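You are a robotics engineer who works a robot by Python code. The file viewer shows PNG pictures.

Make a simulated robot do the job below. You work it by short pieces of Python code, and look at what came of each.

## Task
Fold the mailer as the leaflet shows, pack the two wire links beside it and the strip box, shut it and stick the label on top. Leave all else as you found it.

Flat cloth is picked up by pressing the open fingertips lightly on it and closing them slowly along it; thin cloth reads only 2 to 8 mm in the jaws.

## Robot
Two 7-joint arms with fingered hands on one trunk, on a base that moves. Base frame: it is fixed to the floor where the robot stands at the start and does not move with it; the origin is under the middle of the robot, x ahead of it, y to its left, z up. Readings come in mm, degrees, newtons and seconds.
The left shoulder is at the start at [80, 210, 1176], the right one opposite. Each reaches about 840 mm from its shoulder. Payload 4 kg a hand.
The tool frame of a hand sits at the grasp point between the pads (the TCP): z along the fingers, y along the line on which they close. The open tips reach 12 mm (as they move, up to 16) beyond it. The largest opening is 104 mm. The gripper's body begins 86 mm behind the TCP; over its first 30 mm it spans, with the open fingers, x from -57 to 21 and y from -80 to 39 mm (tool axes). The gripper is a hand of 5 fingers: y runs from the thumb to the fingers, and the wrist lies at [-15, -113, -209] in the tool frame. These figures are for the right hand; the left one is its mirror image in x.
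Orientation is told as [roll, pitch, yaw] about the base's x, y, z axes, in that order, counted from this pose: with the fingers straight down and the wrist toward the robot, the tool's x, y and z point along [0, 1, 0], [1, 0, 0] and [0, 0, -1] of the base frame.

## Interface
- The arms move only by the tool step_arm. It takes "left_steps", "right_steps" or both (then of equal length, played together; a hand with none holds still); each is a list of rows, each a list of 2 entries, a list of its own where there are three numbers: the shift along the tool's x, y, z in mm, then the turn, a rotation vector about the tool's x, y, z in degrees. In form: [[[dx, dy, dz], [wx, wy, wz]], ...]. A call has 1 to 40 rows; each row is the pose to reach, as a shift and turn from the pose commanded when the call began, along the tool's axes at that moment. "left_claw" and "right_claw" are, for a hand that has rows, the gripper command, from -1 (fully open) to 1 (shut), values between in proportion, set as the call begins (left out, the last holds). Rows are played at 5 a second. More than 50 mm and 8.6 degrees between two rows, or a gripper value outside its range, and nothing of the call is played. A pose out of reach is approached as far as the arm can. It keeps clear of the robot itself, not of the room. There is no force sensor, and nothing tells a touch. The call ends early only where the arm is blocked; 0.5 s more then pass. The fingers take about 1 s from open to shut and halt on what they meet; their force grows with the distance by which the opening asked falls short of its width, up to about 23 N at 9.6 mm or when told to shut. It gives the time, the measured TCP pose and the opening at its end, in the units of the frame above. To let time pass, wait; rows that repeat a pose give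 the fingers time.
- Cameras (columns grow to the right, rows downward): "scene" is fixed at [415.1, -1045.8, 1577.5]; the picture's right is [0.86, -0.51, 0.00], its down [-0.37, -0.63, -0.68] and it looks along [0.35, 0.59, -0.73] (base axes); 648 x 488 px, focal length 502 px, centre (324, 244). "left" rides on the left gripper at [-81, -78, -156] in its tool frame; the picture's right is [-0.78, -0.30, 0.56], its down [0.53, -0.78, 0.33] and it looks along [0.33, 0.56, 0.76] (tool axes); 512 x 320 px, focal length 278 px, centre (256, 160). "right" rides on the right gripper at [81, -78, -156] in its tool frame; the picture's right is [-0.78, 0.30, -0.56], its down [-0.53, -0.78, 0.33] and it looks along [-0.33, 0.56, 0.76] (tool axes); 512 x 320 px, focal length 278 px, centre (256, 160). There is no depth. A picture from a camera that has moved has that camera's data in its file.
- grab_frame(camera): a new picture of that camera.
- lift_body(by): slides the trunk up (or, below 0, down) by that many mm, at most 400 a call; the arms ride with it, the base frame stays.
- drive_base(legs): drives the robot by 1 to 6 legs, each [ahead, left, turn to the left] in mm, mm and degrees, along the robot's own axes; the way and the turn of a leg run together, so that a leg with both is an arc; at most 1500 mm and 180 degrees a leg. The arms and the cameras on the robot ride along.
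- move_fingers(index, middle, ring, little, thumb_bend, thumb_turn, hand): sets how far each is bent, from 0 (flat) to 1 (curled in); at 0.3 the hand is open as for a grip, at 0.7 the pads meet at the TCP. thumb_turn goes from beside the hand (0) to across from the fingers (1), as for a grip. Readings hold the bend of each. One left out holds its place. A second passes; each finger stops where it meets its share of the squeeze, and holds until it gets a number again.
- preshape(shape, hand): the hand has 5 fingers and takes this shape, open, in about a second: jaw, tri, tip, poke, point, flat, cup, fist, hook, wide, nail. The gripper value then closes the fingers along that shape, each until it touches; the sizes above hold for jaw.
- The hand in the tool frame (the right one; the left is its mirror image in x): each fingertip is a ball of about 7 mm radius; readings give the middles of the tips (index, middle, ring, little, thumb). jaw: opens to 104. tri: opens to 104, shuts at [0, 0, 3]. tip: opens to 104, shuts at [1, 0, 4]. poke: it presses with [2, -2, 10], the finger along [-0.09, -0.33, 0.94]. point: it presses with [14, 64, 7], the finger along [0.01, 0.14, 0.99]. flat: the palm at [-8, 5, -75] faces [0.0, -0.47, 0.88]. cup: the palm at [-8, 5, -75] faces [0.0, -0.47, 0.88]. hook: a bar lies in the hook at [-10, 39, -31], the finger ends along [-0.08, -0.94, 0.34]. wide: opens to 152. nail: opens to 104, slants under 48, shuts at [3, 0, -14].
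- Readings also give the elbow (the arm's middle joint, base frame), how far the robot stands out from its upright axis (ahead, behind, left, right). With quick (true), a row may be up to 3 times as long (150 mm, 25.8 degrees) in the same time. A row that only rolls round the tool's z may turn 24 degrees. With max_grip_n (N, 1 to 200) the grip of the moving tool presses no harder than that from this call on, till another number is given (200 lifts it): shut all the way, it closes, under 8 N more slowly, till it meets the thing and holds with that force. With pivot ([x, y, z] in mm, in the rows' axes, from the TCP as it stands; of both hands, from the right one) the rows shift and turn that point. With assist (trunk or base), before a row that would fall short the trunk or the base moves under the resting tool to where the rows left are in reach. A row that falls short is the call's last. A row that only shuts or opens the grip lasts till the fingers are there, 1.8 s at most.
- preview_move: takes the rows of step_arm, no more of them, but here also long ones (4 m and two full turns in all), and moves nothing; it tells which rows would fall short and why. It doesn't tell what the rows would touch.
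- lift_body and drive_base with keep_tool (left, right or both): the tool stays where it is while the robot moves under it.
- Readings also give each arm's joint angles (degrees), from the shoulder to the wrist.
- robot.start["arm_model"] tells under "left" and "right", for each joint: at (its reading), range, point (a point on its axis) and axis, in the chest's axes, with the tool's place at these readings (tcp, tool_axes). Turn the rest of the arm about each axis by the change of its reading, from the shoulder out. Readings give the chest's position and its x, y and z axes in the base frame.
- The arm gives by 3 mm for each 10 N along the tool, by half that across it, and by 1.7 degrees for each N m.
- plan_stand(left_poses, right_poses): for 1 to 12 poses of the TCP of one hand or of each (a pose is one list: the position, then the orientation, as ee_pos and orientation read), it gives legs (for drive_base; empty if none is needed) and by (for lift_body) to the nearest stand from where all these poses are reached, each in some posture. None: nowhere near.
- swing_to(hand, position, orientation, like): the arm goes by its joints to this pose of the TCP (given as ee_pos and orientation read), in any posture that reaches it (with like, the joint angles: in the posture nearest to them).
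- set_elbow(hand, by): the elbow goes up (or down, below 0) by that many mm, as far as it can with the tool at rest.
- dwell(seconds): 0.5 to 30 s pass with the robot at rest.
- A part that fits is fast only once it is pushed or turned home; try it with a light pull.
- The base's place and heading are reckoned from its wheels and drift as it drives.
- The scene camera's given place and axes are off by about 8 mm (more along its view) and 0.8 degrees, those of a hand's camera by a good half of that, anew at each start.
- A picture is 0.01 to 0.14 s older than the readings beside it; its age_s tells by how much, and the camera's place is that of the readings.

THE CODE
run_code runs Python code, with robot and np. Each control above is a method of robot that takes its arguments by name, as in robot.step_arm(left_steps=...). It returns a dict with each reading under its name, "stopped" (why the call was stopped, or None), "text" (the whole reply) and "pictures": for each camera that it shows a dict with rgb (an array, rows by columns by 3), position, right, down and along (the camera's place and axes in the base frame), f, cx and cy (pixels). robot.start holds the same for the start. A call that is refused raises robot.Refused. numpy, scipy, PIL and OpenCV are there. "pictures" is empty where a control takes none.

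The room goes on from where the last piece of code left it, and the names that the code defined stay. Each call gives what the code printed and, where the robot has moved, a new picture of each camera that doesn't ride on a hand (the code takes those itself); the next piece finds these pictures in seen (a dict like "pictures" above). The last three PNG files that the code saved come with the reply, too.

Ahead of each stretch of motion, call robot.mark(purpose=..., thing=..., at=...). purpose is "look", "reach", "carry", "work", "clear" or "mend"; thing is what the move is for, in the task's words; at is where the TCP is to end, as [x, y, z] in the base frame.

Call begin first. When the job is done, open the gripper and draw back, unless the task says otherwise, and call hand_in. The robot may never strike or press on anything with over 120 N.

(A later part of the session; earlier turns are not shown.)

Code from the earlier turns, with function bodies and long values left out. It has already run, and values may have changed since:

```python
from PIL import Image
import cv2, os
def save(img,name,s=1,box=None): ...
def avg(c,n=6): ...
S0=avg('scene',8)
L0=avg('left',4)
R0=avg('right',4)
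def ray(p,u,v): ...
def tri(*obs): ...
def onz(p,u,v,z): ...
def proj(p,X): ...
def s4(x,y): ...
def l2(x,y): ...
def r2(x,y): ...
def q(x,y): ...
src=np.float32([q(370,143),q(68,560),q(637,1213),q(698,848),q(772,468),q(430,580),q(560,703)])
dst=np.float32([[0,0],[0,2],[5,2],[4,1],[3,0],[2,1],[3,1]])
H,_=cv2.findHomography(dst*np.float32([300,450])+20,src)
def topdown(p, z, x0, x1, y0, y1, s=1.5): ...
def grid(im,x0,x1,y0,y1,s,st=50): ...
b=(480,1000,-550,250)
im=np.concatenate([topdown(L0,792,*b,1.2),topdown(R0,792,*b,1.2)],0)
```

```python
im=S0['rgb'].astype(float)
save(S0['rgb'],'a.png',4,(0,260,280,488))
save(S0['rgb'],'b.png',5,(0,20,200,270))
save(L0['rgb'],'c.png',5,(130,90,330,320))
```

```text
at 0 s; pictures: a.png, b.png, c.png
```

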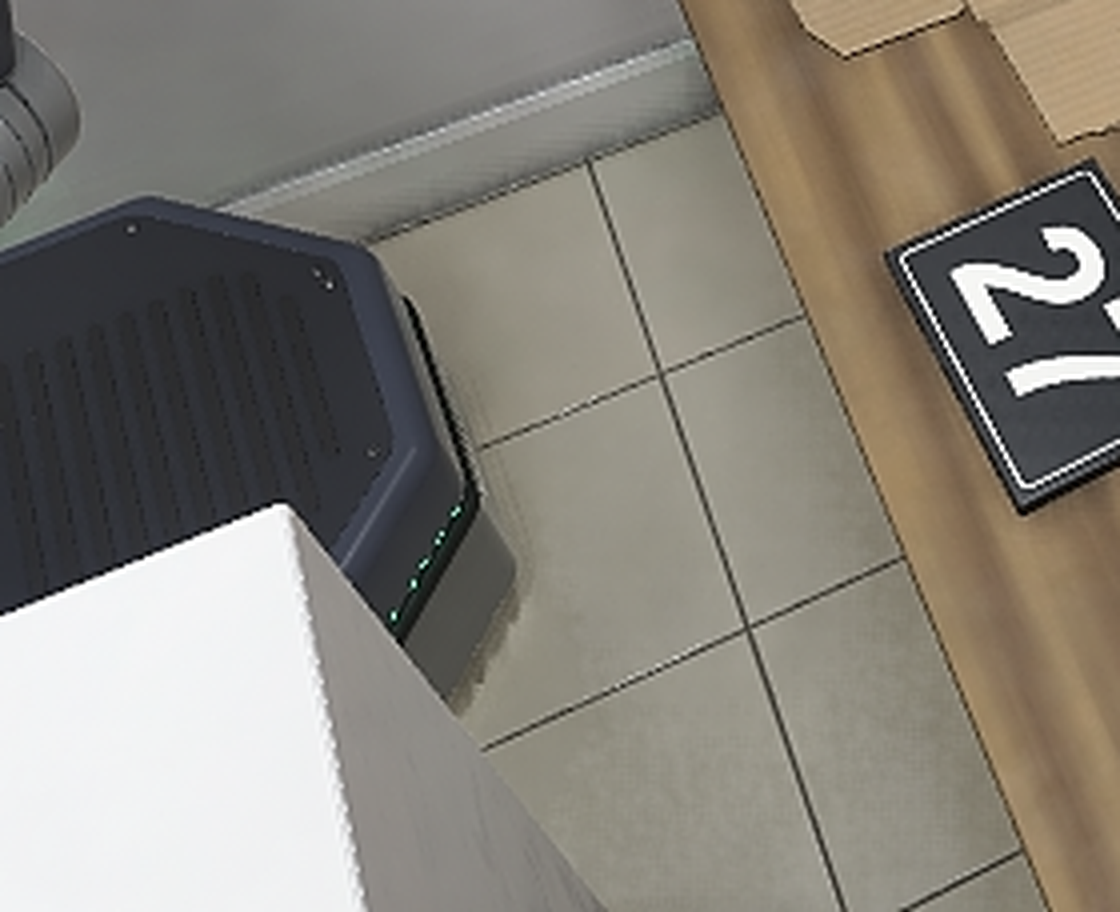

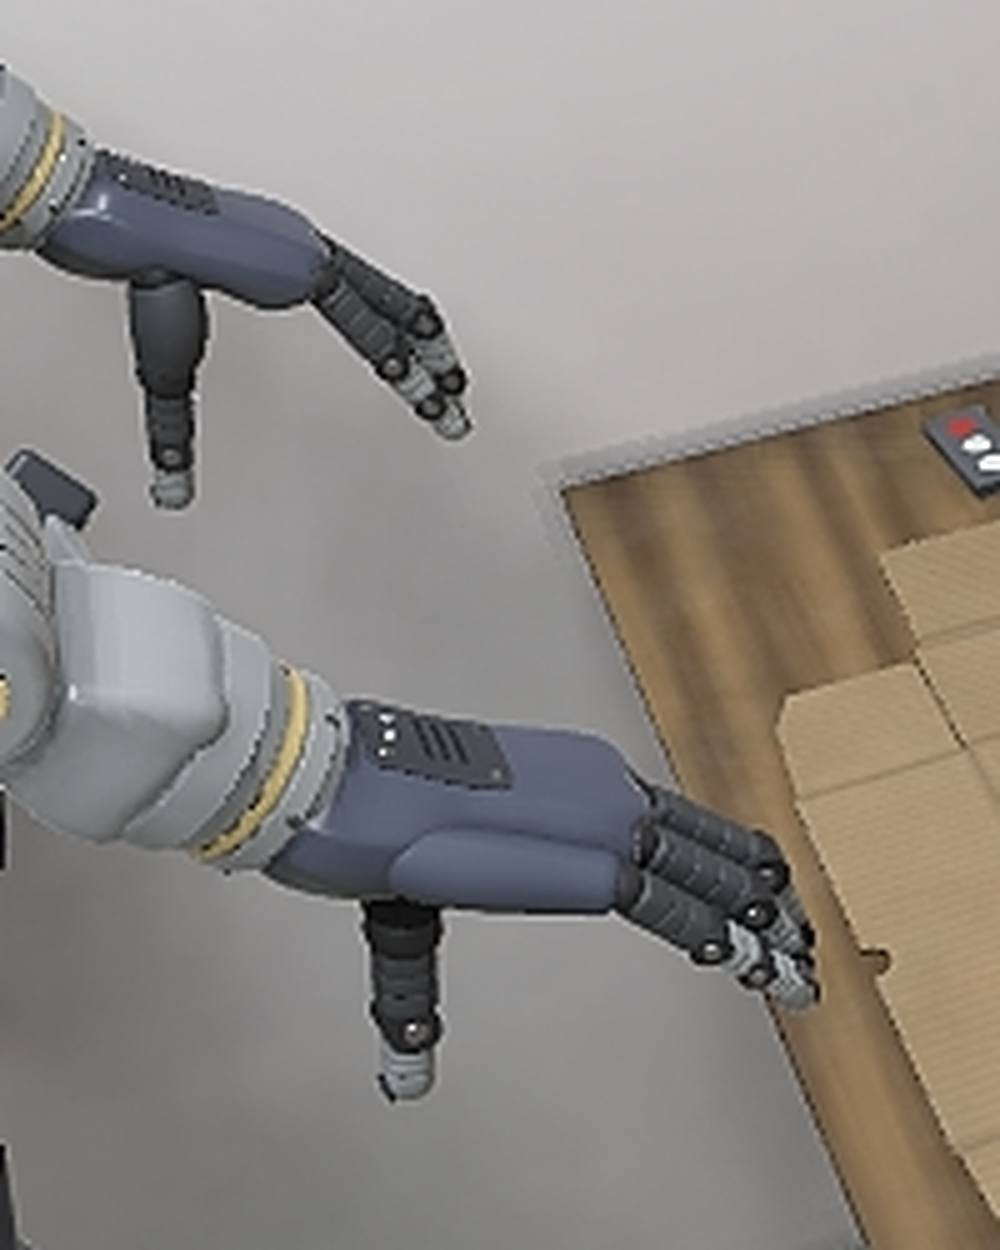

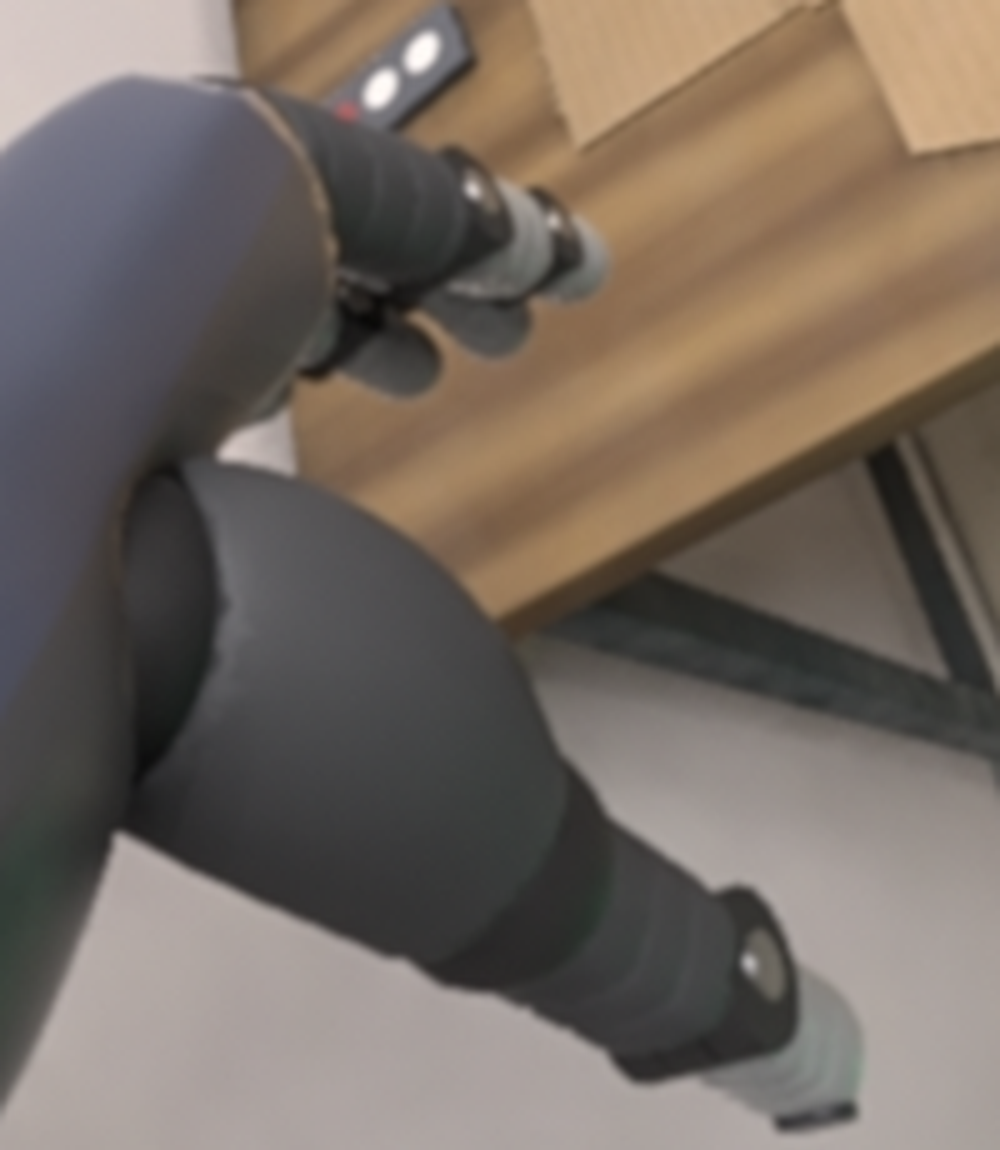

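```python
from scipy.spatial.transform import Rotation as Rot
from scipy.optimize import least_squares
def corr(p,e):
    # e: rotvec(deg, camera axes) 3, shift (mm, camera axes) 3
    R=np.stack([p['right'],p['down'],p['along']],1).astype(float)
    U,_,V=np.linalg.svd(R);R=U@V
    R2=R@Rot.from_rotvec(np.radians(e[:3])).as_matrix()
    q=dict(p);q['right'],q['down'],q['along']=R2[:,0],R2[:,1],R2[:,2]
    q['position']=np.array(p['position'])+R@np.array(e[3:6]);return q
sp=lambda x,y:('S',140+x/4,90+y/4)
lp=lambda x,y:('L',200+x/4,y/4)
rp=lambda x,y:('R',x/4,y/4)
# parameter names
names=['a','b','sv','su1','Hf','bf','Wo','aw','We','ue','nr','Hb','Ll','bl','Wd','ud','Wout','ao']
g0=dict(a=87,b=133,sv=127,su1=46,Hf=88,bf=132,Wo=318,aw=81,We=213,ue=89,nr=10,Hb=88,Ll=172,bl=122,Wd=203,ud=315,Wout=222,ao=88)
def pts(g):
    a,b=g['a'],g['b']
    return [
    ((-a,-b),[sp(356,588),rp(692,402)]),((a,-b),[sp(649,485),rp(881,169)]),
    ((a,b),[sp(474,239)]),((-a,b),[sp(213,318),lp(577,226)]),
    ((-g['su1'],-g['sv']),[sp(426,557),rp(735,329)]),((g['su1'],-g['sv']),[sp(576,505),rp(834,210)]),
    ((-g['su1'],g['sv']),[sp(279,302),lp(541,149)]),((g['su1'],g['sv']),[sp(415,261),lp(455,25)]),
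    ((-a-g['Hf'],-g['bf']),[sp(208,643),rp(559,558)]),((-a-g['Hf'],g['bf']),[sp(78,361),lp(692,390)]),
    ((-g['aw'],-g['Wo']),[sp(503,823),rp(1046,658)]),((g['aw'],-g['Wo']),[sp(787,709),rp(1152,428)]),
    ((-g['aw'],g['Wo']),[sp(144,163),lp(185,479)]),((g['aw'],g['Wo']),[sp(364,103),lp(109,245)]),
    ((-a-g['Hf'],-g['nr']),[rp(217,325),lp(1175,99)]),((-a-g['Hf'],g['nr']),[rp(145,275),lp(1087,149)]),
    ((-g['ao'],-g['Wout']),[rp(877,544)]),((-g['ao'],g['Wout']),[lp(372,367)]),
    ((a+g['Hb']+g['Ll'],-g['bl']),[sp(1012,343)]),((a+g['Hb']+g['Ll'],g['bl']),[sp(831,146)]),
    ((g['ud'],-g['Wd']),[sp(1039,440),rp(1123,67)]),((g['ud'],g['Wd']),[sp(728,99)]),
    ((a+g['Hb'],-g['b']+4),[sp(779,431),rp(941,74)]),((a+g['Hb'],g['b']-4),[sp(602,210)]),
    ]
def res(x):
    cams={'S':corr(S0,x[0:6]),'L':corr(L0,x[6:12]),'R':corr(R0,x[12:18])}
    cx,cy,th,z=x[18:22];g=dict(zip(names,x[22:]))
    c,s=np.cos(np.radians(th)),np.sin(np.radians(th));r=[]
    for (u,v),obs in pts(g):
        X=[cx+c*u-s*v,cy+s*u+c*v,z]
        for k,pu,pv in obs: r+=list((proj(cams[k],X)-[pu,pv])/0.45)
    r+=list(x[0:3]/0.5)+list(x[3:6]/np.array([5,5,8]))+list(x[6:9]/0.3)+list(x[9:12]/3)+list(x[12:15]/0.3)+list(x[15:18]/3)
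    r+=[(g[n]-g0[n])/30 for n in names]
    return np.array(r)
x0=np.r_[np.zeros(18),720,-160,-3.3,790,[g0[n] for n in names]]
o=least_squares(res,x0)
cov=np.linalg.inv(o.jac.T@o.jac);sd=np.sqrt(np.diag(cov))
np.set_printoptions(precision=2,suppress=True,linewidth=160)
print(o.x[:18].reshape(3,6),o.x[18:22],sd[18:22]);print(dict(zip(names,o.x[22:].round(1))));print(np.sqrt(np.mean(o.fun**2)),np.abs(o.fun).max())
CE={'scene':o.x[0:6].copy(),'left':o.x[6:12].copy(),'right':o.x[12:18].copy()}
BX=o.x[18:22].copy()
def bframe(B):
    th=np.radians(B[2]);c,s=np.cos(th),np.sin(th)
    T=np.eye(4);T[:3,:3]=[[c,-s,0],[s,c,0],[0,0,1]];T[:3,3]=[B[0],B[1],B[3]];return T
def rect(p,T,u0,u1,v0,v1,s=2,w=0):
    us=u1-(np.arange(int((u1-u0)*s))+.5)/s; vs=v1-(np.arange(int((v1-v0)*s))+.5)/s
    U,V=np.meshgrid(us,vs,indexing='ij')
    P_=np.stack([U,V,np.full_like(U,w)],-1)@T[:3,:3].T+T[:3,3]
    uv=proj(p,P_).astype(np.float32)-0.5
    return cv2.remap(p['rgb'],uv[...,0],uv[...,1],cv2.INTER_CUBIC)
b=(-250,500,-400,400)
Image.fromarray(grid(rect(corr(S0,CE['scene']),bframe(BX),*b,1.8),*b,1.8)).save('a.png')
b=(-200,200,-350,0)
Image.fromarray(grid(rect(corr(R0,CE['right']),bframe(BX),*b,3),*b,3)).save('b.png')
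```

```text
[[-0.6   0.21  0.03 -3.11 -3.2  -1.69]
 [-0.51  0.11  0.13 -1.24  2.18 -2.63]
 [-0.43  0.47 -0.29  1.25 -0.39  4.92]] [ 718.53 -166.43   -3.42  782.04] [3.23 2.51 0.19 3.28]
{'a': np.float64(88.2), 'b': np.float64(130.1), 'sv': np.float64(126.1), 'su1': np.float64(45.6), 'Hf': np.float64(85.8), 'bf': np.float64(130.0), 'Wo': np.float64(312.6), 'aw': np.float64(79.8), 'We': np.float64(213.0), 'ue': np.float64(89.0), 'nr': np.float64(11.1), 'Hb': np.float64(88.5), 'Ll': np.float64(168.5), 'bl': np.float64(116.8), 'Wd': np.float64(200.3), 'ud': np.float64(309.7), 'Wout': np.float64(220.3), 'ao': np.float64(88.0)}
0.7368891502845949 2.333399406996174
at 0 s; pictures: a.png, b.png
```

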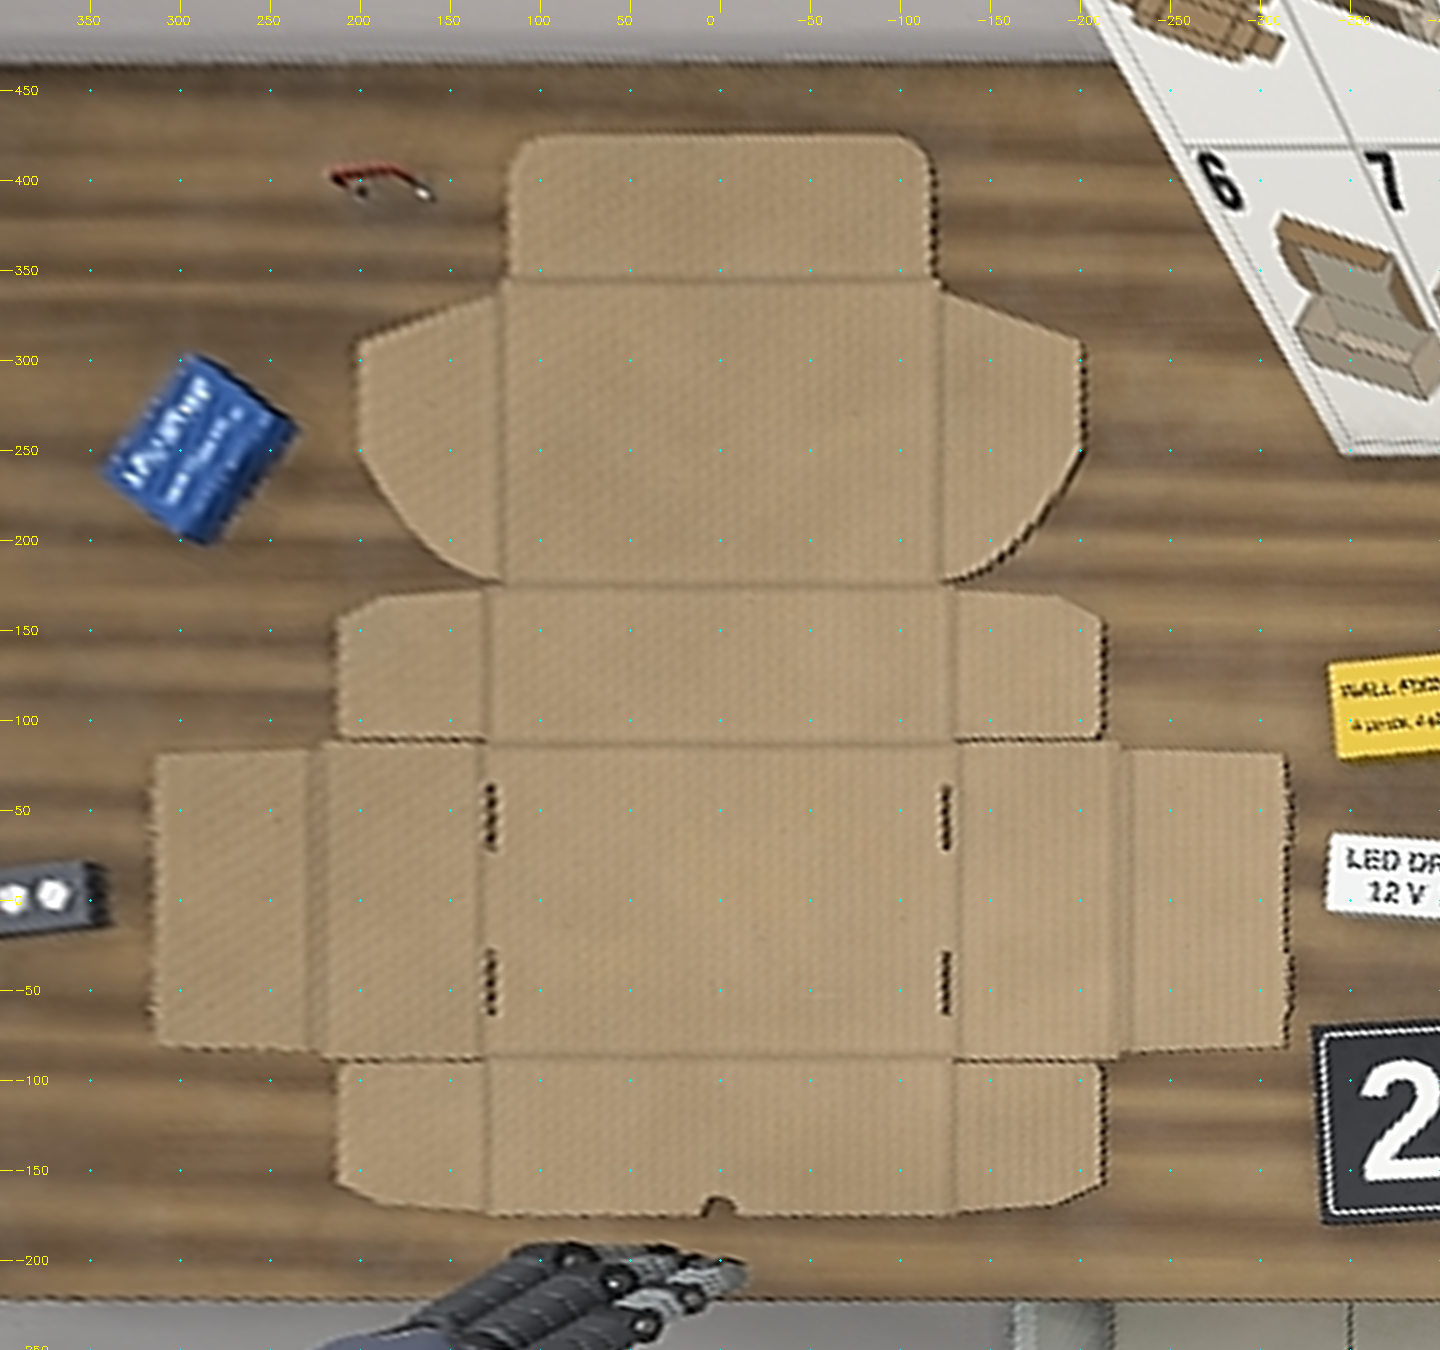

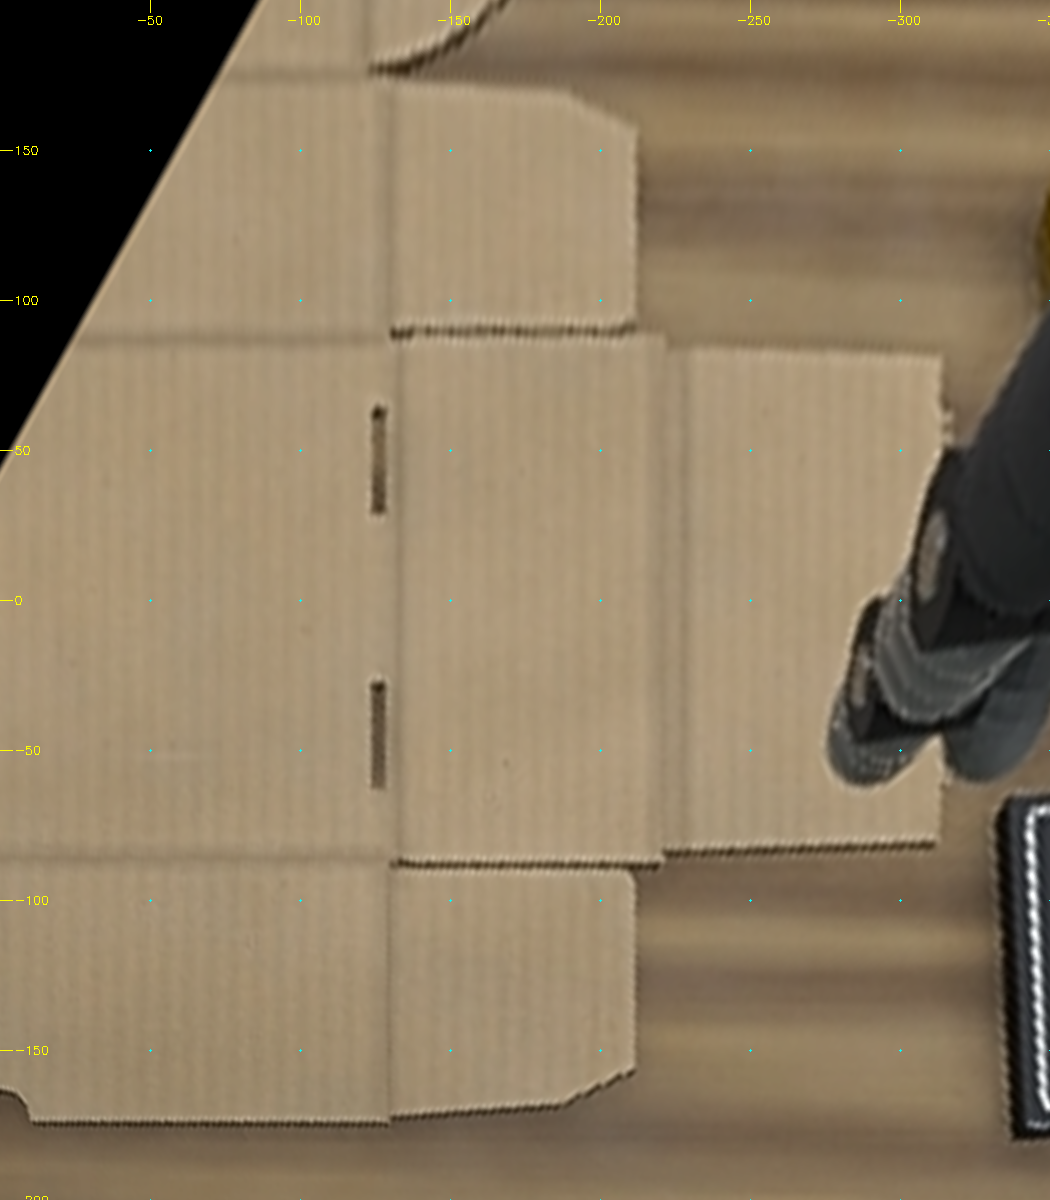

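```python
R0m=np.array([[0,1,0],[1,0,0],[0,0,-1.]]).T
def Rrpy(o): return Rot.from_euler('xyz',o,degrees=True).as_matrix()@R0m
def rpyR(R): return Rot.from_matrix(R@R0m.T).as_euler('xyz',degrees=True)
def TT(p,o):
    T=np.eye(4);T[:3,:3]=Rrpy(o) if np.ndim(o)==1 else o;T[:3,3]=p;return T
def ap(T,p): return np.asarray(p,float)@T[:3,:3].T+T[:3,3]
inv=np.linalg.inv
st=robot.start
TL0=TT(st['left_ee_pos'],st['left_orientation']);TR0=TT(st['right_ee_pos'],st['right_orientation'])
Sc,Lc,Rc=corr(S0,CE['scene']),corr(L0,CE['left']),corr(R0,CE['right'])
s5=lambda x,y:(Sc,x/5,20+y/5)
l5=lambda x,y:(Lc,130+x/5,90+y/5)
for n,a,b in [('PIP',(392,367),(475,195)),('DIP',(431,405),(553,218)),('tIP',(171,455),(765,965)),('ttip',(173,490),(800,1065)),('itip',(452,422),(570,262))]:
    X,e=tri(s5(*a),l5(*b));print(n,ap(inv(TL0),X),e)
def onx(p,u,v,T,x):
    o,d=ray(p,u,v);Ti=inv(T);o=ap(Ti,o);d=Ti[:3,:3]@d
    return o+d*(x-o[0])/d[0]
for n,a,x in [('iMCP',(318,283),-14),('tbase',(168,283),-10),('tMCP',(168,392),-2),('knuckle top',(325,235),0),('wrist top',(95,152),25),('wrist bot',(45,255),-10),('palm bot',(280,308),-18),('back',(260,195),25)]:
    print(n,onx(*s5(*a),TL0,x))
for n,a,x in [('lMCP',(622,888),-48),('lPIP',(712,950),-52),('lDIP',(757,973),-51),('rPIP',(757,912),-36),('rMCP',(645,845),-36),('mPIP',(768,873),-19),('ttip',(406,1078),0),('tIP',(415,1030),-10),('nail',(390,1095),0),('cam',(52,488),81),('cam0',(20,455),81),('cam1',(90,520),81),('ring',(290,680),0),('ringb',(200,855),-45),('wr',(70,690),-55)]:
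    print(n,onx(*s5(*a),TR0,x))
print('nail L', onx(*l5(778,1128),TL0,4),onx(*l5(857,1112),TL0,-4),onx(*l5(818,1122),TL0,0))
im=Image.fromarray(Lc['rgb']).resize((2048,1280),Image.BICUBIC);im=np.array(im)
for t in st['left_fingertips']:
    X=ap(TL0,t);uv=proj(Lc,X)*4;r=7*278*4/((X-Lc['position'])@Lc['along'])
    cv2.circle(im,tuple(uv.astype(int)),int(r),(255,0,0),1)
Image.fromarray(im[400:1280,600:1400]).save('a.png')
im=Image.fromarray(Rc['rgb']).resize((2048,1280),Image.BICUBIC);im=np.array(im)
for t in st['right_fingertips']:
    X=ap(TR0,t);uv=proj(Rc,X)*4;r=7*278*4/((X-Rc['position'])@Rc['along'])
    cv2.circle(im,tuple(uv.astype(int)),int(r),(255,0,0),1)
Image.fromarray(im[400:1280,600:1400]).save('b.png')
im=Image.fromarray(Sc['rgb'][:300,:220]).resize((220*5,1500),Image.BICUBIC);im=np.array(im)
for T,h in [(TL0,'left'),(TR0,'right')]:
  for t in st[h+'_fingertips']:
    X=ap(T,t);uv=proj(Sc,X)*5;r=7*502*5/((X-Sc['position'])@Sc['along'])
    cv2.circle(im,tuple(uv.astype(int)),int(r),(255,0,0),1)
Image.fromarray(im[300:1300]).save('c.png')
```

```text
PIP [-15.8   40.53 -37.97] [0.6, 0.6]
DIP [-14.4   49.97 -15.39] [0.4, 0.4]
tIP [-10.8  -55.74 -22.  ] [0.6, 0.6]
ttip [  0.9  -62.3    0.31] [0.0, 0.0]
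itip [-6.6 55.5  0.2] [0.5, 0.5]
iMCP [-14.    25.18 -80.67]
tbase [-10.   -28.78 -93.87]
tMCP [ -2.   -47.01 -44.73]
knuckle top [  0.    35.44 -93.21]
wrist top [  25.    -34.02 -136.57]
wrist bot [ -10.    -66.26 -116.55]
palm bot [-18.     7.33 -76.16]
back [  25.     18.11 -104.55]
lMCP [-48.    15.12 -84.4 ]
lPIP [-52.    32.76 -53.88]
lDIP [-51.    43.14 -38.11]
rPIP [-36.    50.58 -48.5 ]
rMCP [-36.    26.2  -87.17]
mPIP [-19.    59.4  -47.68]
ttip [  0.   -64.37  -1.67]
tIP [-10.   -55.07 -27.52]
nail [  0.   -70.87   2.76]
cam [  81.    -82.31 -180.61]
cam0 [  81.    -85.6  -192.42]
cam1 [  81.    -77.38 -168.28]
ring [  -0.    -44.32 -152.05]
ringb [ -45.    -81.26 -138.34]
wr [ -55.    -88.02 -202.62]
nail L [  4.   -67.58  -3.65] [ -4.   -68.84   0.13] [  0.   -68.41  -1.79]
at 0 s; pictures: a.png, b.png, c.png
```

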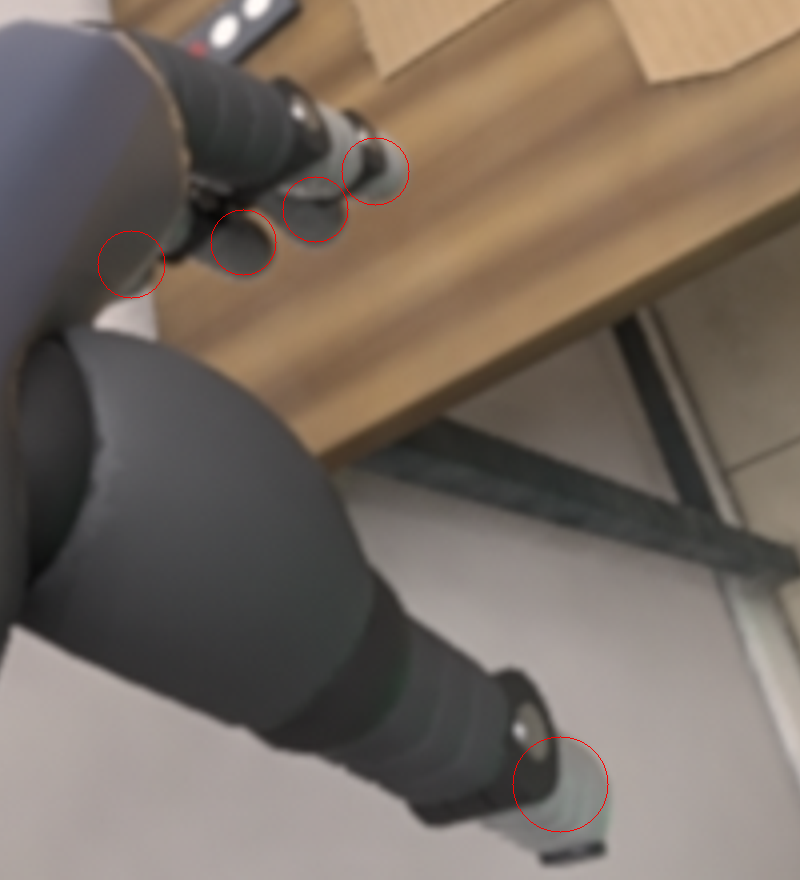

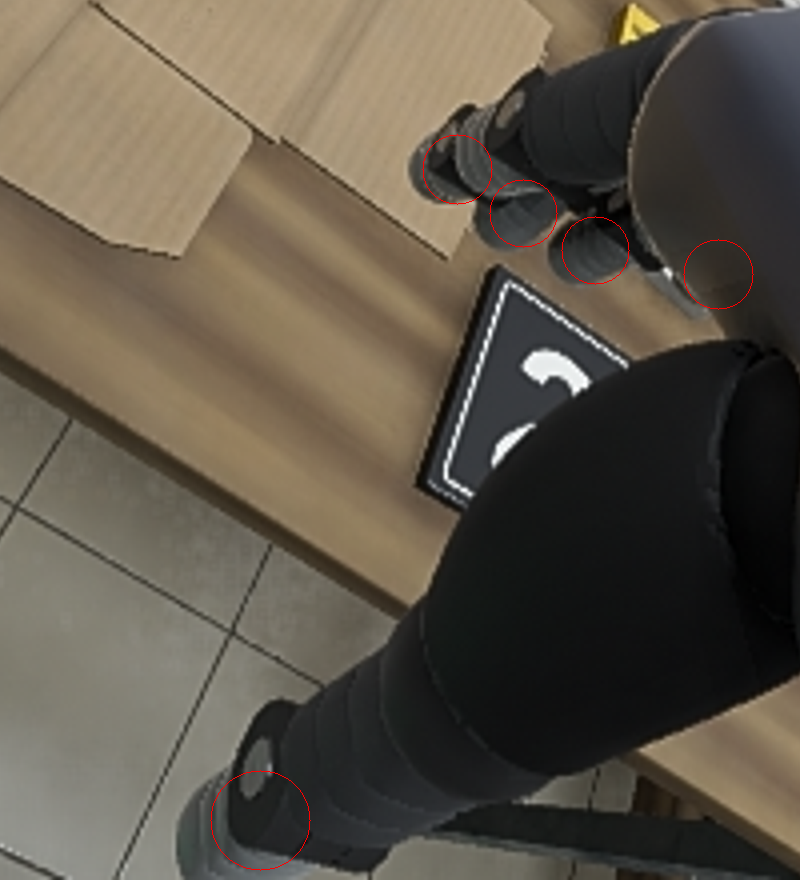

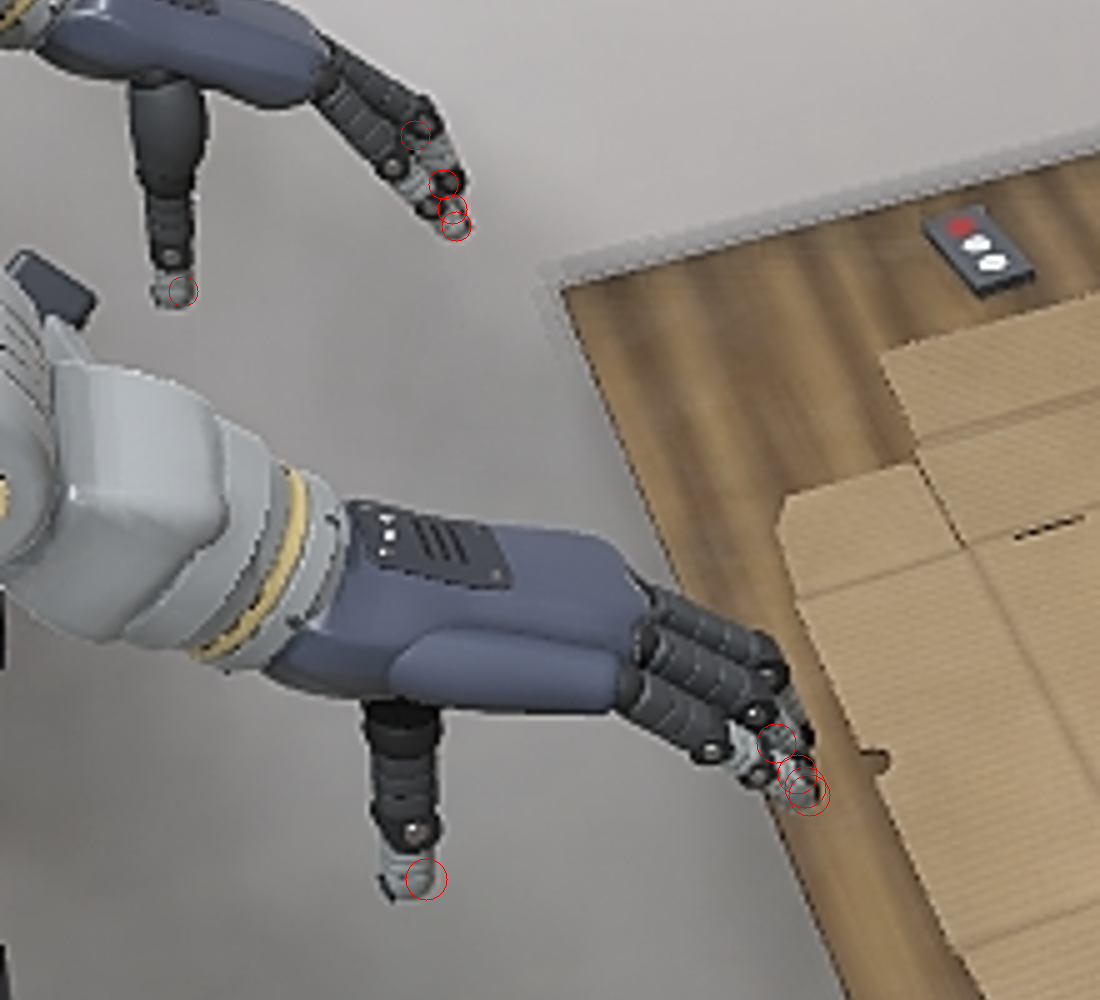

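```python
tipobs=[('L',TL0,st['left_fingertips'][0],376,170),('L',TL0,st['left_fingertips'][1],315,211),('L',TL0,st['left_fingertips'][2],244,245),
        ('R',TR0,st['right_fingertips'][0],444,169),('R',TR0,st['right_fingertips'][1],511,217),('R',TR0,st['right_fingertips'][2],584,252)]
def res2(x):
    cams={'S':corr(S0,x[0:6]),'L':corr(L0,x[6:12]),'R':corr(R0,x[12:18])}
    r=list(res(x))
    for k,T,t,a,b in tipobs: r+=list((proj(cams[k],ap(T,t))-[150+a/4,100+b/4])/0.9)
    r+=list((proj(cams['S'],ap(TL0,st['left_fingertips'][0]))-[454/5,60+224/5])/0.6)
    return np.array(r)
o=least_squares(res2,o.x)
sd=np.sqrt(np.diag(np.linalg.inv(o.jac.T@o.jac)))
print(o.x[:18].reshape(3,6),o.x[18:22],sd[18:22]);print({k:float(v) for k,v in zip(names,o.x[22:].round(1))},o.fun[-14:])
CE={'scene':o.x[0:6].copy(),'left':o.x[6:12].copy(),'right':o.x[12:18].copy()}
BX=o.x[18:22].copy()
lib=r'''
import numpy as np, cv2
from PIL import Image
from scipy.spatial.transform import Rotation as Rot, Slerp
from scipy.optimize import least_squares
AM=robot.start['arm_model']
def _exp(ax,pt,a):
    ax=np.array(ax,float);ax/=np.linalg.norm(ax);a=np.radians(a)
    K=np.array([[0,-ax[2],ax[1]],[ax[2],0,-ax[0]],[-ax[1],ax[0],0]])
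    R=np.eye(3)+np.sin(a)*K+(1-np.cos(a))*K@K
    T=np.eye(4);T[:3,:3]=R;T[:3,3]=np.array(pt)-R@np.array(pt);return T
def ortho(R):
    U,_,V=np.linalg.svd(R);return U@V
def fk(h,q):
    m=AM[h];T=np.eye(4);P=[]
    for i in range(7):
        P.append(ap(T,m['point'][i]));T=T@_exp(m['axis'][i],m['point'][i],q[i]-m['at'][i])
    T0=np.eye(4);T0[:3,:3]=ortho(np.array(m['tool_axes']).T);T0[:3,3]=m['tcp']
    return T@T0,np.array(P)
def ik(h,T,C,q0,wq=0.02):
    Tc=inv(C)@T;rg=np.array(AM[h]['range'])
    def f(q):
        F,P=fk(h,q)
        mid=np.clip(np.abs(q-rg.mean(1))-(rg[:,1]-rg[:,0])/2+15,0,None)
        return np.r_[F[:3,3]-Tc[:3,3],5*np.degrees(Rot.from_matrix(F[:3,:3].T@Tc[:3,:3]).as_rotvec()),wq*(q-q0),0.05*mid]
    s=least_squares(f,np.clip(q0,rg[:,0]+.1,rg[:,1]-.1),bounds=(rg[:,0],rg[:,1]),max_nfev=40)
    return s.x,np.linalg.norm(s.fun[:6]),ap(C,fk(h,s.x)[1])
def chest(x,y,z,th=0):
    C=np.eye(4);C[:3,:3]=Rot.from_euler('z',th,degrees=True).as_matrix();C[:3,3]=[x,y,z];return C
def Tr(p):
    T=np.eye(4);T[:3,3]=p;return T
def rotv(ax,a): return Rot.from_rotvec(np.radians(a)*np.array(ax,float)/np.linalg.norm(ax)).as_matrix()
def ori(yaw=0,pitch=0,roll=0):
    # pitch>0: fingers point forward (tool z toward the yawed forward); roll>0: tool z toward the left
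    return rotv([0,0,1],yaw)@rotv([0,1,0],-pitch)@rotv([1,0,0],roll)@R0m
def place(R,pt_tool,p):
    T=np.eye(4);T[:3,:3]=R;T[:3,3]=np.array(p,float)-R@np.array(pt_tool,float);return T
# ---- box model: frame at the centre of the base, w=0 on the table, board mid-plane at TH/2
TH=2.6
def panels(A):
    g=lambda k:A.get(k,0)
    out={};I=Tr([0,0,TH/2]);hz=[0,0,0]
    def add(n,T,poly): out[n]=(T,np.array([[x,y,0] for x,y in poly],float))
    add('base',I,[(-86.5,-133),(86.5,-133),(86.5,133),(-86.5,133)])
    F=I@_exp([0,1,0],[-86.5,0,0],g('F'));add('F',F,[(-86.5,-130),(-86.5,130),(-174,130),(-174,-130)])
    Bk=I@_exp([0,-1,0],[86.5,0,0],g('B'));add('B',Bk,[(86.5,-130),(86.5,130),(175,130),(175,-130)])
    Ld=Bk@_exp([0,-1,0],[175,0,0],g('lid'));add('lid',Ld,[(175,-122),(175,122),(344,122),(344,-122)])
    add('tuck',Ld@_exp([0,-1,0],[344,0,0],g('tuck')),[(344,-118),(344,118),(410,117),(421,111),(426,100),(426,-100),(421,-111),(410,-117)])
    for s,n in[(1,'L'),(-1,'R')]:
        ear=[(89.5,130),(172,130),(169,189),(157,212),(92,212),(89.5,209)]
        add('eF'+n,F@_exp([s,0,0],[0,s*130,0],g('eF'+n)),[(-u,s*v) for u,v in ear])
        add('eB'+n,Bk@_exp([s,0,0],[0,s*130,0],g('eB'+n)),[(u,s*v) for u,v in ear])
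        add('d'+n,Ld@_exp([s,0,0],[0,s*122,0],g('d'+n)),[(u,s*v) for u,v in[(177,122),(180,139),(192,158),(214,179),(248,201),(310,201),(338,124),(338,122)]])
        O=I@_exp([s,0,0],[0,s*133,0],g('o'+n));add('o'+n,O,[(-87.5,s*133),(87.5,s*133),(87.5,s*221),(-87.5,s*221)])
        r=g('i'+n)
        Rm=O@_exp([s,0,0],[0,s*221,0],r/2);add('r'+n,Rm,[(-84.5,s*221),(84.5,s*221),(84.5,s*228.5),(-84.5,s*228.5)])
        add('i'+n,Rm@_exp([s,0,0],[0,s*228.5,0],r/2),[(-84.5,s*228.5),(84.5,s*228.5),(81,s*313),(-81,s*313)])
    return out
def drawbox(im,p,Tb,A,s,off=(0,0),col=(255,0,0),only=None):
    for n,(T,P) in panels(A).items():
        if only and n not in only: continue
        X=ap(Tb@T,P)
        for a,b in zip(X,np.roll(X,-1,0)):
            Q=np.linspace(a,b,12);Q=Q[(Q-p['position'])@p['along']>30]
            if len(Q)<2: continue
            uv=(proj(p,Q)-off)*s
            cv2.polylines(im,[np.round(uv*8-4).astype(np.int32)],False,col,1,cv2.LINE_AA,3)
    return im
def zoom(p,s,box=None):
    im=Image.fromarray(p['rgb'])
    if box: im=im.crop(box)
    return np.array(im.resize((int(im.width*s),int(im.height*s)),Image.BICUBIC))
def grab(c,n=1):
    p=avg(c,n);q=corr(p,CE[c]);q['raw']=p;return q
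'''
open('lib.py','w').write(lib);exec(lib)
for h in['left','right']:
    T,P=fk(h,np.array(st[h+'_joint angles']));print(P.round(0)[[1,3,5]],np.linalg.norm(P[1]-P[3]),np.linalg.norm(P[5]-P[3]))
Tb=bframe(BX);Tb[2,3]-=TH
S=corr(S0,CE['scene'])
Image.fromarray(drawbox(zoom(S,4,(140,90,430,310)),S,Tb,{},4,(140,90))).save('a.png')
for n,uv,z in[('linkfar a',(170+1063/6,80+163/6),0),('linkfar b',(170+1101/6,80+203/6),0),('linknear',(210+848/5,250+790/5),15),('strip',(170+718/6,80+140/6),15),('label near',(400+160/4,110+1150/4),80)]:
    X=onz(S,*uv,Tb[2,3]+z);print(n,X,ap(inv(Tb),X))
for z in[700,800,900,1000,1100]: print('cab',onz(S,72,386,z))
```

```text
[[-0.58  0.2  -0.05 -0.11 -2.29 -4.72]
 [-0.46  0.14  0.04 -1.46  2.12 -2.89]
 [-0.43  0.4  -0.4   3.87 -0.65  5.2 ]] [ 720.45 -167.41   -3.35  781.4 ] [1.88 0.81 0.13 1.81]
{'a': 88.5, 'b': 130.6, 'sv': 126.6, 'su1': 45.7, 'Hf': 86.2, 'bf': 130.5, 'Wo': 313.7, 'aw': 80.1, 'We': 213.0, 'ue': 89.0, 'nr': 11.2, 'Hb': 88.7, 'Ll': 169.2, 'bl': 117.1, 'Wd': 201.0, 'ud': 310.6, 'Wout': 221.1, 'ao': 88.2} [-0.07  0.77  0.17 -0.04 -0.14 -0.41  0.49  0.34  0.21 -0.64 -0.06 -0.01  0.04  0.44]
[[  78.  211.    0.]
 [ 184.  176. -279.]
 [ 299.  110.   -9.]] 300.6711526813452 300.5930810134079
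[[  78. -209.    0.]
 [ 186. -354. -240.]
 [ 310. -384.   32.]] 300.63721070989743 300.69168430875015
linkfar a [1127.68   15.23  778.8 ] [395.86 206.14   0.  ]
linkfar b [1124.71  -23.06  778.8 ] [395.12 167.74   0.  ]
linknear [ 678.37 -786.66  793.8 ] [  -5.79 -620.66   15.  ]
strip [982.63  96.07 793.8 ] [246.32 278.36  15.  ]
label near [ 745.8  -841.53  858.8 ] [  64.72 -671.48   80.  ]
cab [ 233.94 -422.86  700.  ]
cab [ 254.37 -493.59  800.  ]
cab [ 274.79 -564.32  900.  ]
cab [ 295.22 -635.06 1000.  ]
cab [ 315.64 -705.79 1100.  ]
at 0 s; pictures: a.png
```

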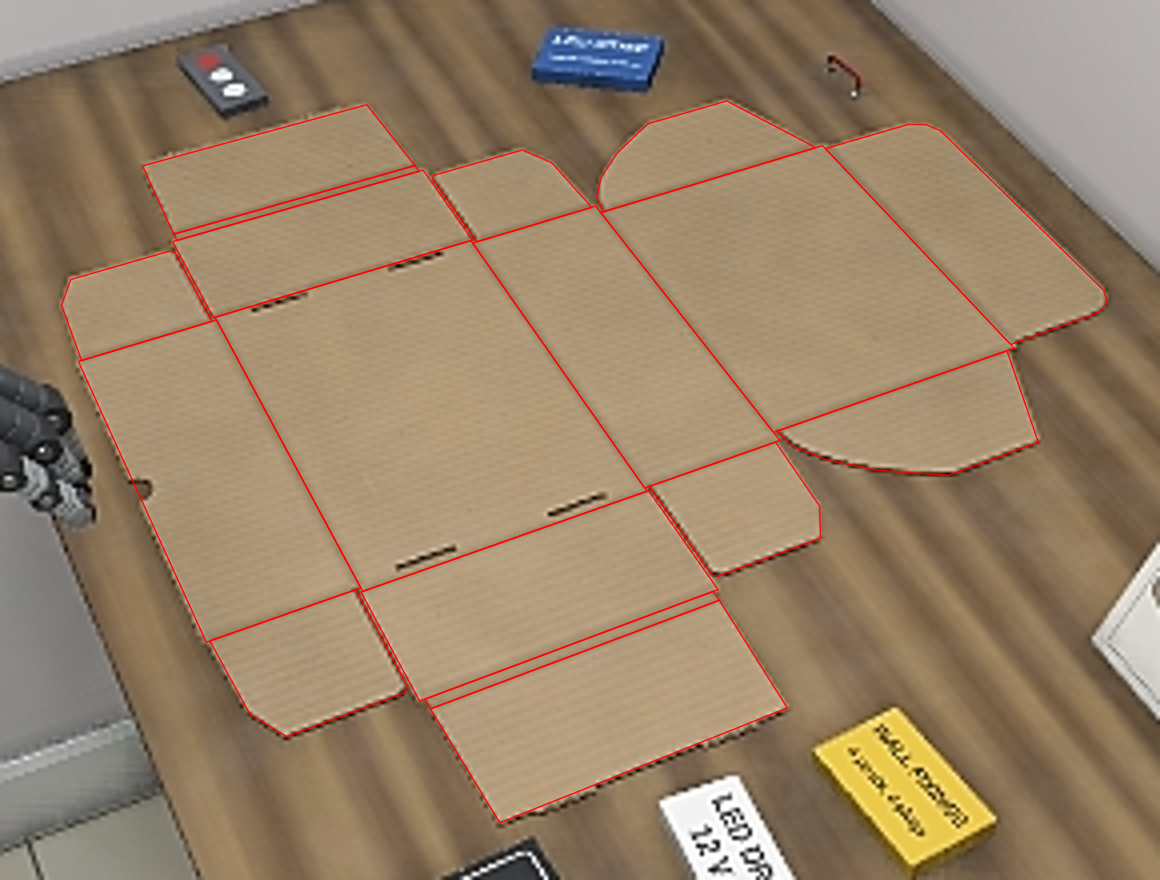

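```python
Tb0=Tb.copy()
def BP(Tb,yaw,pitch,roll,pt,p): return Tb@place(ori(yaw,pitch,roll),pt,p)
Tb1=Tb0@Tr([-130,10,0])
O=[0,0,0]
KL=[('hold0',BP(Tb0,-90,0,0,O,[-15,160,12])),('hold1',BP(Tb1,-90,0,0,O,[-15,160,12])),('rollL',BP(Tb1,-90,0,0,O,[-10,133,40])),('wingL',BP(Tb1,-20,30,0,O,[-90,200,10]))]
KR=[('front0',BP(Tb0,15,15,0,[0,-28,-8],[-180,-70,8])),('front1',BP(Tb0,15,15,0,[0,-28,-8],[-55,-70,70])),
    ('dustback',BP(Tb1,-15,0,0,[0,28,-8],[330,-165,8])),('dustside',BP(Tb1,60,20,0,[0,-28,-8],[240,-200,8])),
    ('behind',BP(Tb1,60,60,60,O,[80,-160,150])),('rollR',BP(Tb1,90,0,0,O,[-10,-133,40])),('rollRtop',BP(Tb1,90,0,0,O,[-10,-133,170])),('wingR',BP(Tb1,20,30,0,O,[-90,-200,10]))]
qL=np.array(st['left_joint angles']);qR=np.array(st['right_joint angles'])
for C in [chest(200,-110,1177,-3.3),chest(200,-110,1270,-3.3),chest(130,-110,1200,-3.3)]:
    print(C[:3,3])
    for h,K,q in[('left',KL,qL),('right',KR,qR)]:
        for n,T in K:
            q_,e,P=ik(h,T,C,q);print('  ',n,round(e,1),q_.round(0),'elb',P[3].round(0),'d',round(np.linalg.norm(P[5]-P[1])))
```

```text
[ 200. -110. 1177.]
   hold0 0.0 [   2.   35.    4.   66.   35. -103.  -88.] elb [447.  91. 921.] d 481
   hold1 0.0 [   5.   12.    4.   98.   39. -111.  -85.] elb [333.  96. 880.] d 365
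   rollL 0.0 [   3.   15.    0.  100.   40. -112.  -77.] elb [348.  96. 882.] d 354
   wingL 0.0 [ 36. -45.   5. 118.  77. -57. -96.] elb [100. -29. 980.] d 273
   front0 0.0 [ 24. -32. -30. 120.   1. -42. -21.] elb [ 109. -252.  931.] d 266
   front1 0.0 [ 26.   7. -42. 110.   2. -63.   3.] elb [ 277. -345.  878.] d 313
   dustback 0.0 [  7.  50. -32.  44.   3. -58.  36.] elb [ 480. -372.  972.] d 541
   dustside 0.0 [ 18.  49.  -6.  33.  63. -73. -88.] elb [ 464. -404.  967.] d 564
   behind 25.8 [  36.   57.  -81.   27.  164. -115.  -82.] elb [ 447. -497. 1012.] d 575
   rollR 0.0 [  45.   20.  -44.   99.   54. -107.  -73.] elb [ 314. -399.  891.] d 357
   rollRtop 0.0 [  45.   43.  -46.  107.   77. -111.  -48.] elb [ 383. -477.  947.] d 325
   wingR 0.0 [ 67. -38.  -0. 116.  68. -83. -99.] elb [ 199. -136.  952.] d 282
[ 200. -110. 1270.]
   hold0 0.0 [  1.  33.   8.  52.  33. -90. -99.] elb [ 436.   87. 1008.] d 522
   hold1 0.0 [  0.   8.   9.  84.  35. -97. -96.] elb [310.  92. 970.] d 418
   rollL 0.0 [ -3.   9.   7.  88.  36. -98. -89.] elb [316.  91. 971.] d 402
   wingL 0.0 [-31. -47.  14.  98. -11.  16.  21.] elb [  94.  224. 1080.] d 363
   front0 0.0 [ 27. -31. -26. 102.  15. -26. -35.] elb [ 115. -246. 1022.] d 347
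   front1 0.0 [ 28.  -1. -41.  97.   2. -44.  -4.] elb [ 240. -323.  971.] d 368
   dustback 0.0 [  2.  51. -33.  23.   2. -40.  41.] elb [ 487. -353. 1069.] d 580
   dustside 6.9 [  16.   57.    6.    2.   60.  -62. -112.] elb [ 492. -401. 1089.] d 599
   behind 59.0 [  32.   52.  -87.   17.  164. -115.  -94.] elb [ 447. -478. 1087.] d 587
   rollR 0.0 [ 40.  11. -36.  88.  44. -98. -89.] elb [ 288. -361.  973.] d 405
   rollRtop 0.0 [  47.   26.  -46.  103.   60. -109.  -66.] elb [ 331. -423.  994.] d 344
   wingR 0.0 [  70.  -33.   -1.   96.   69.  -79. -114.] elb [ 213. -153. 1028.] d 371
[ 130. -110. 1200.]
   hold0 0.0 [  1.  50.  10.  38.  29. -92. -97.] elb [437.  83. 993.] d 554
   hold1 0.0 [   5.   23.    4.   79.   36. -105.  -89.] elb [320.  97. 917.] d 437
   rollL 0.0 [   2.   25.    2.   82.   38. -106.  -82.] elb [330.  93. 920.] d 427
   wingL 0.0 [ 17. -32.   6. 110.  71. -42. -82.] elb [ 51.  53. 955.] d 313
   front0 0.0 [ 28. -15. -37. 107.   0. -43. -11.] elb [ 111. -285.  914.] d 326
   front1 0.0 [ 20.  19. -39.  93.   6. -56.   8.] elb [ 268. -368.  912.] d 385
   dustback 13.7 [ -5.  68. -36.   2.  14. -36.  34.] elb [ 469. -329. 1076.] d 599
   dustside 27.6 [  13.   65.    5.    2.   59.  -61. -102.] elb [ 448. -398. 1056.] d 599
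   behind 67.4 [  26.   60.  -76.   12.  164. -115.  -84.] elb [ 411. -464. 1046.] d 593
   rollR 0.0 [  31.   29.  -34.   81.   54. -100.  -77.] elb [ 298. -406.  930.] d 429
   rollRtop 0.0 [  34.   45.  -39.   90.   70. -108.  -58.] elb [ 349. -454.  977.] d 396
   wingR 0.0 [ 58. -29. -10. 108.  64. -66. -91.] elb [ 115. -181.  948.] d 320
at 0 s; pictures: none, as the robot has not moved
```

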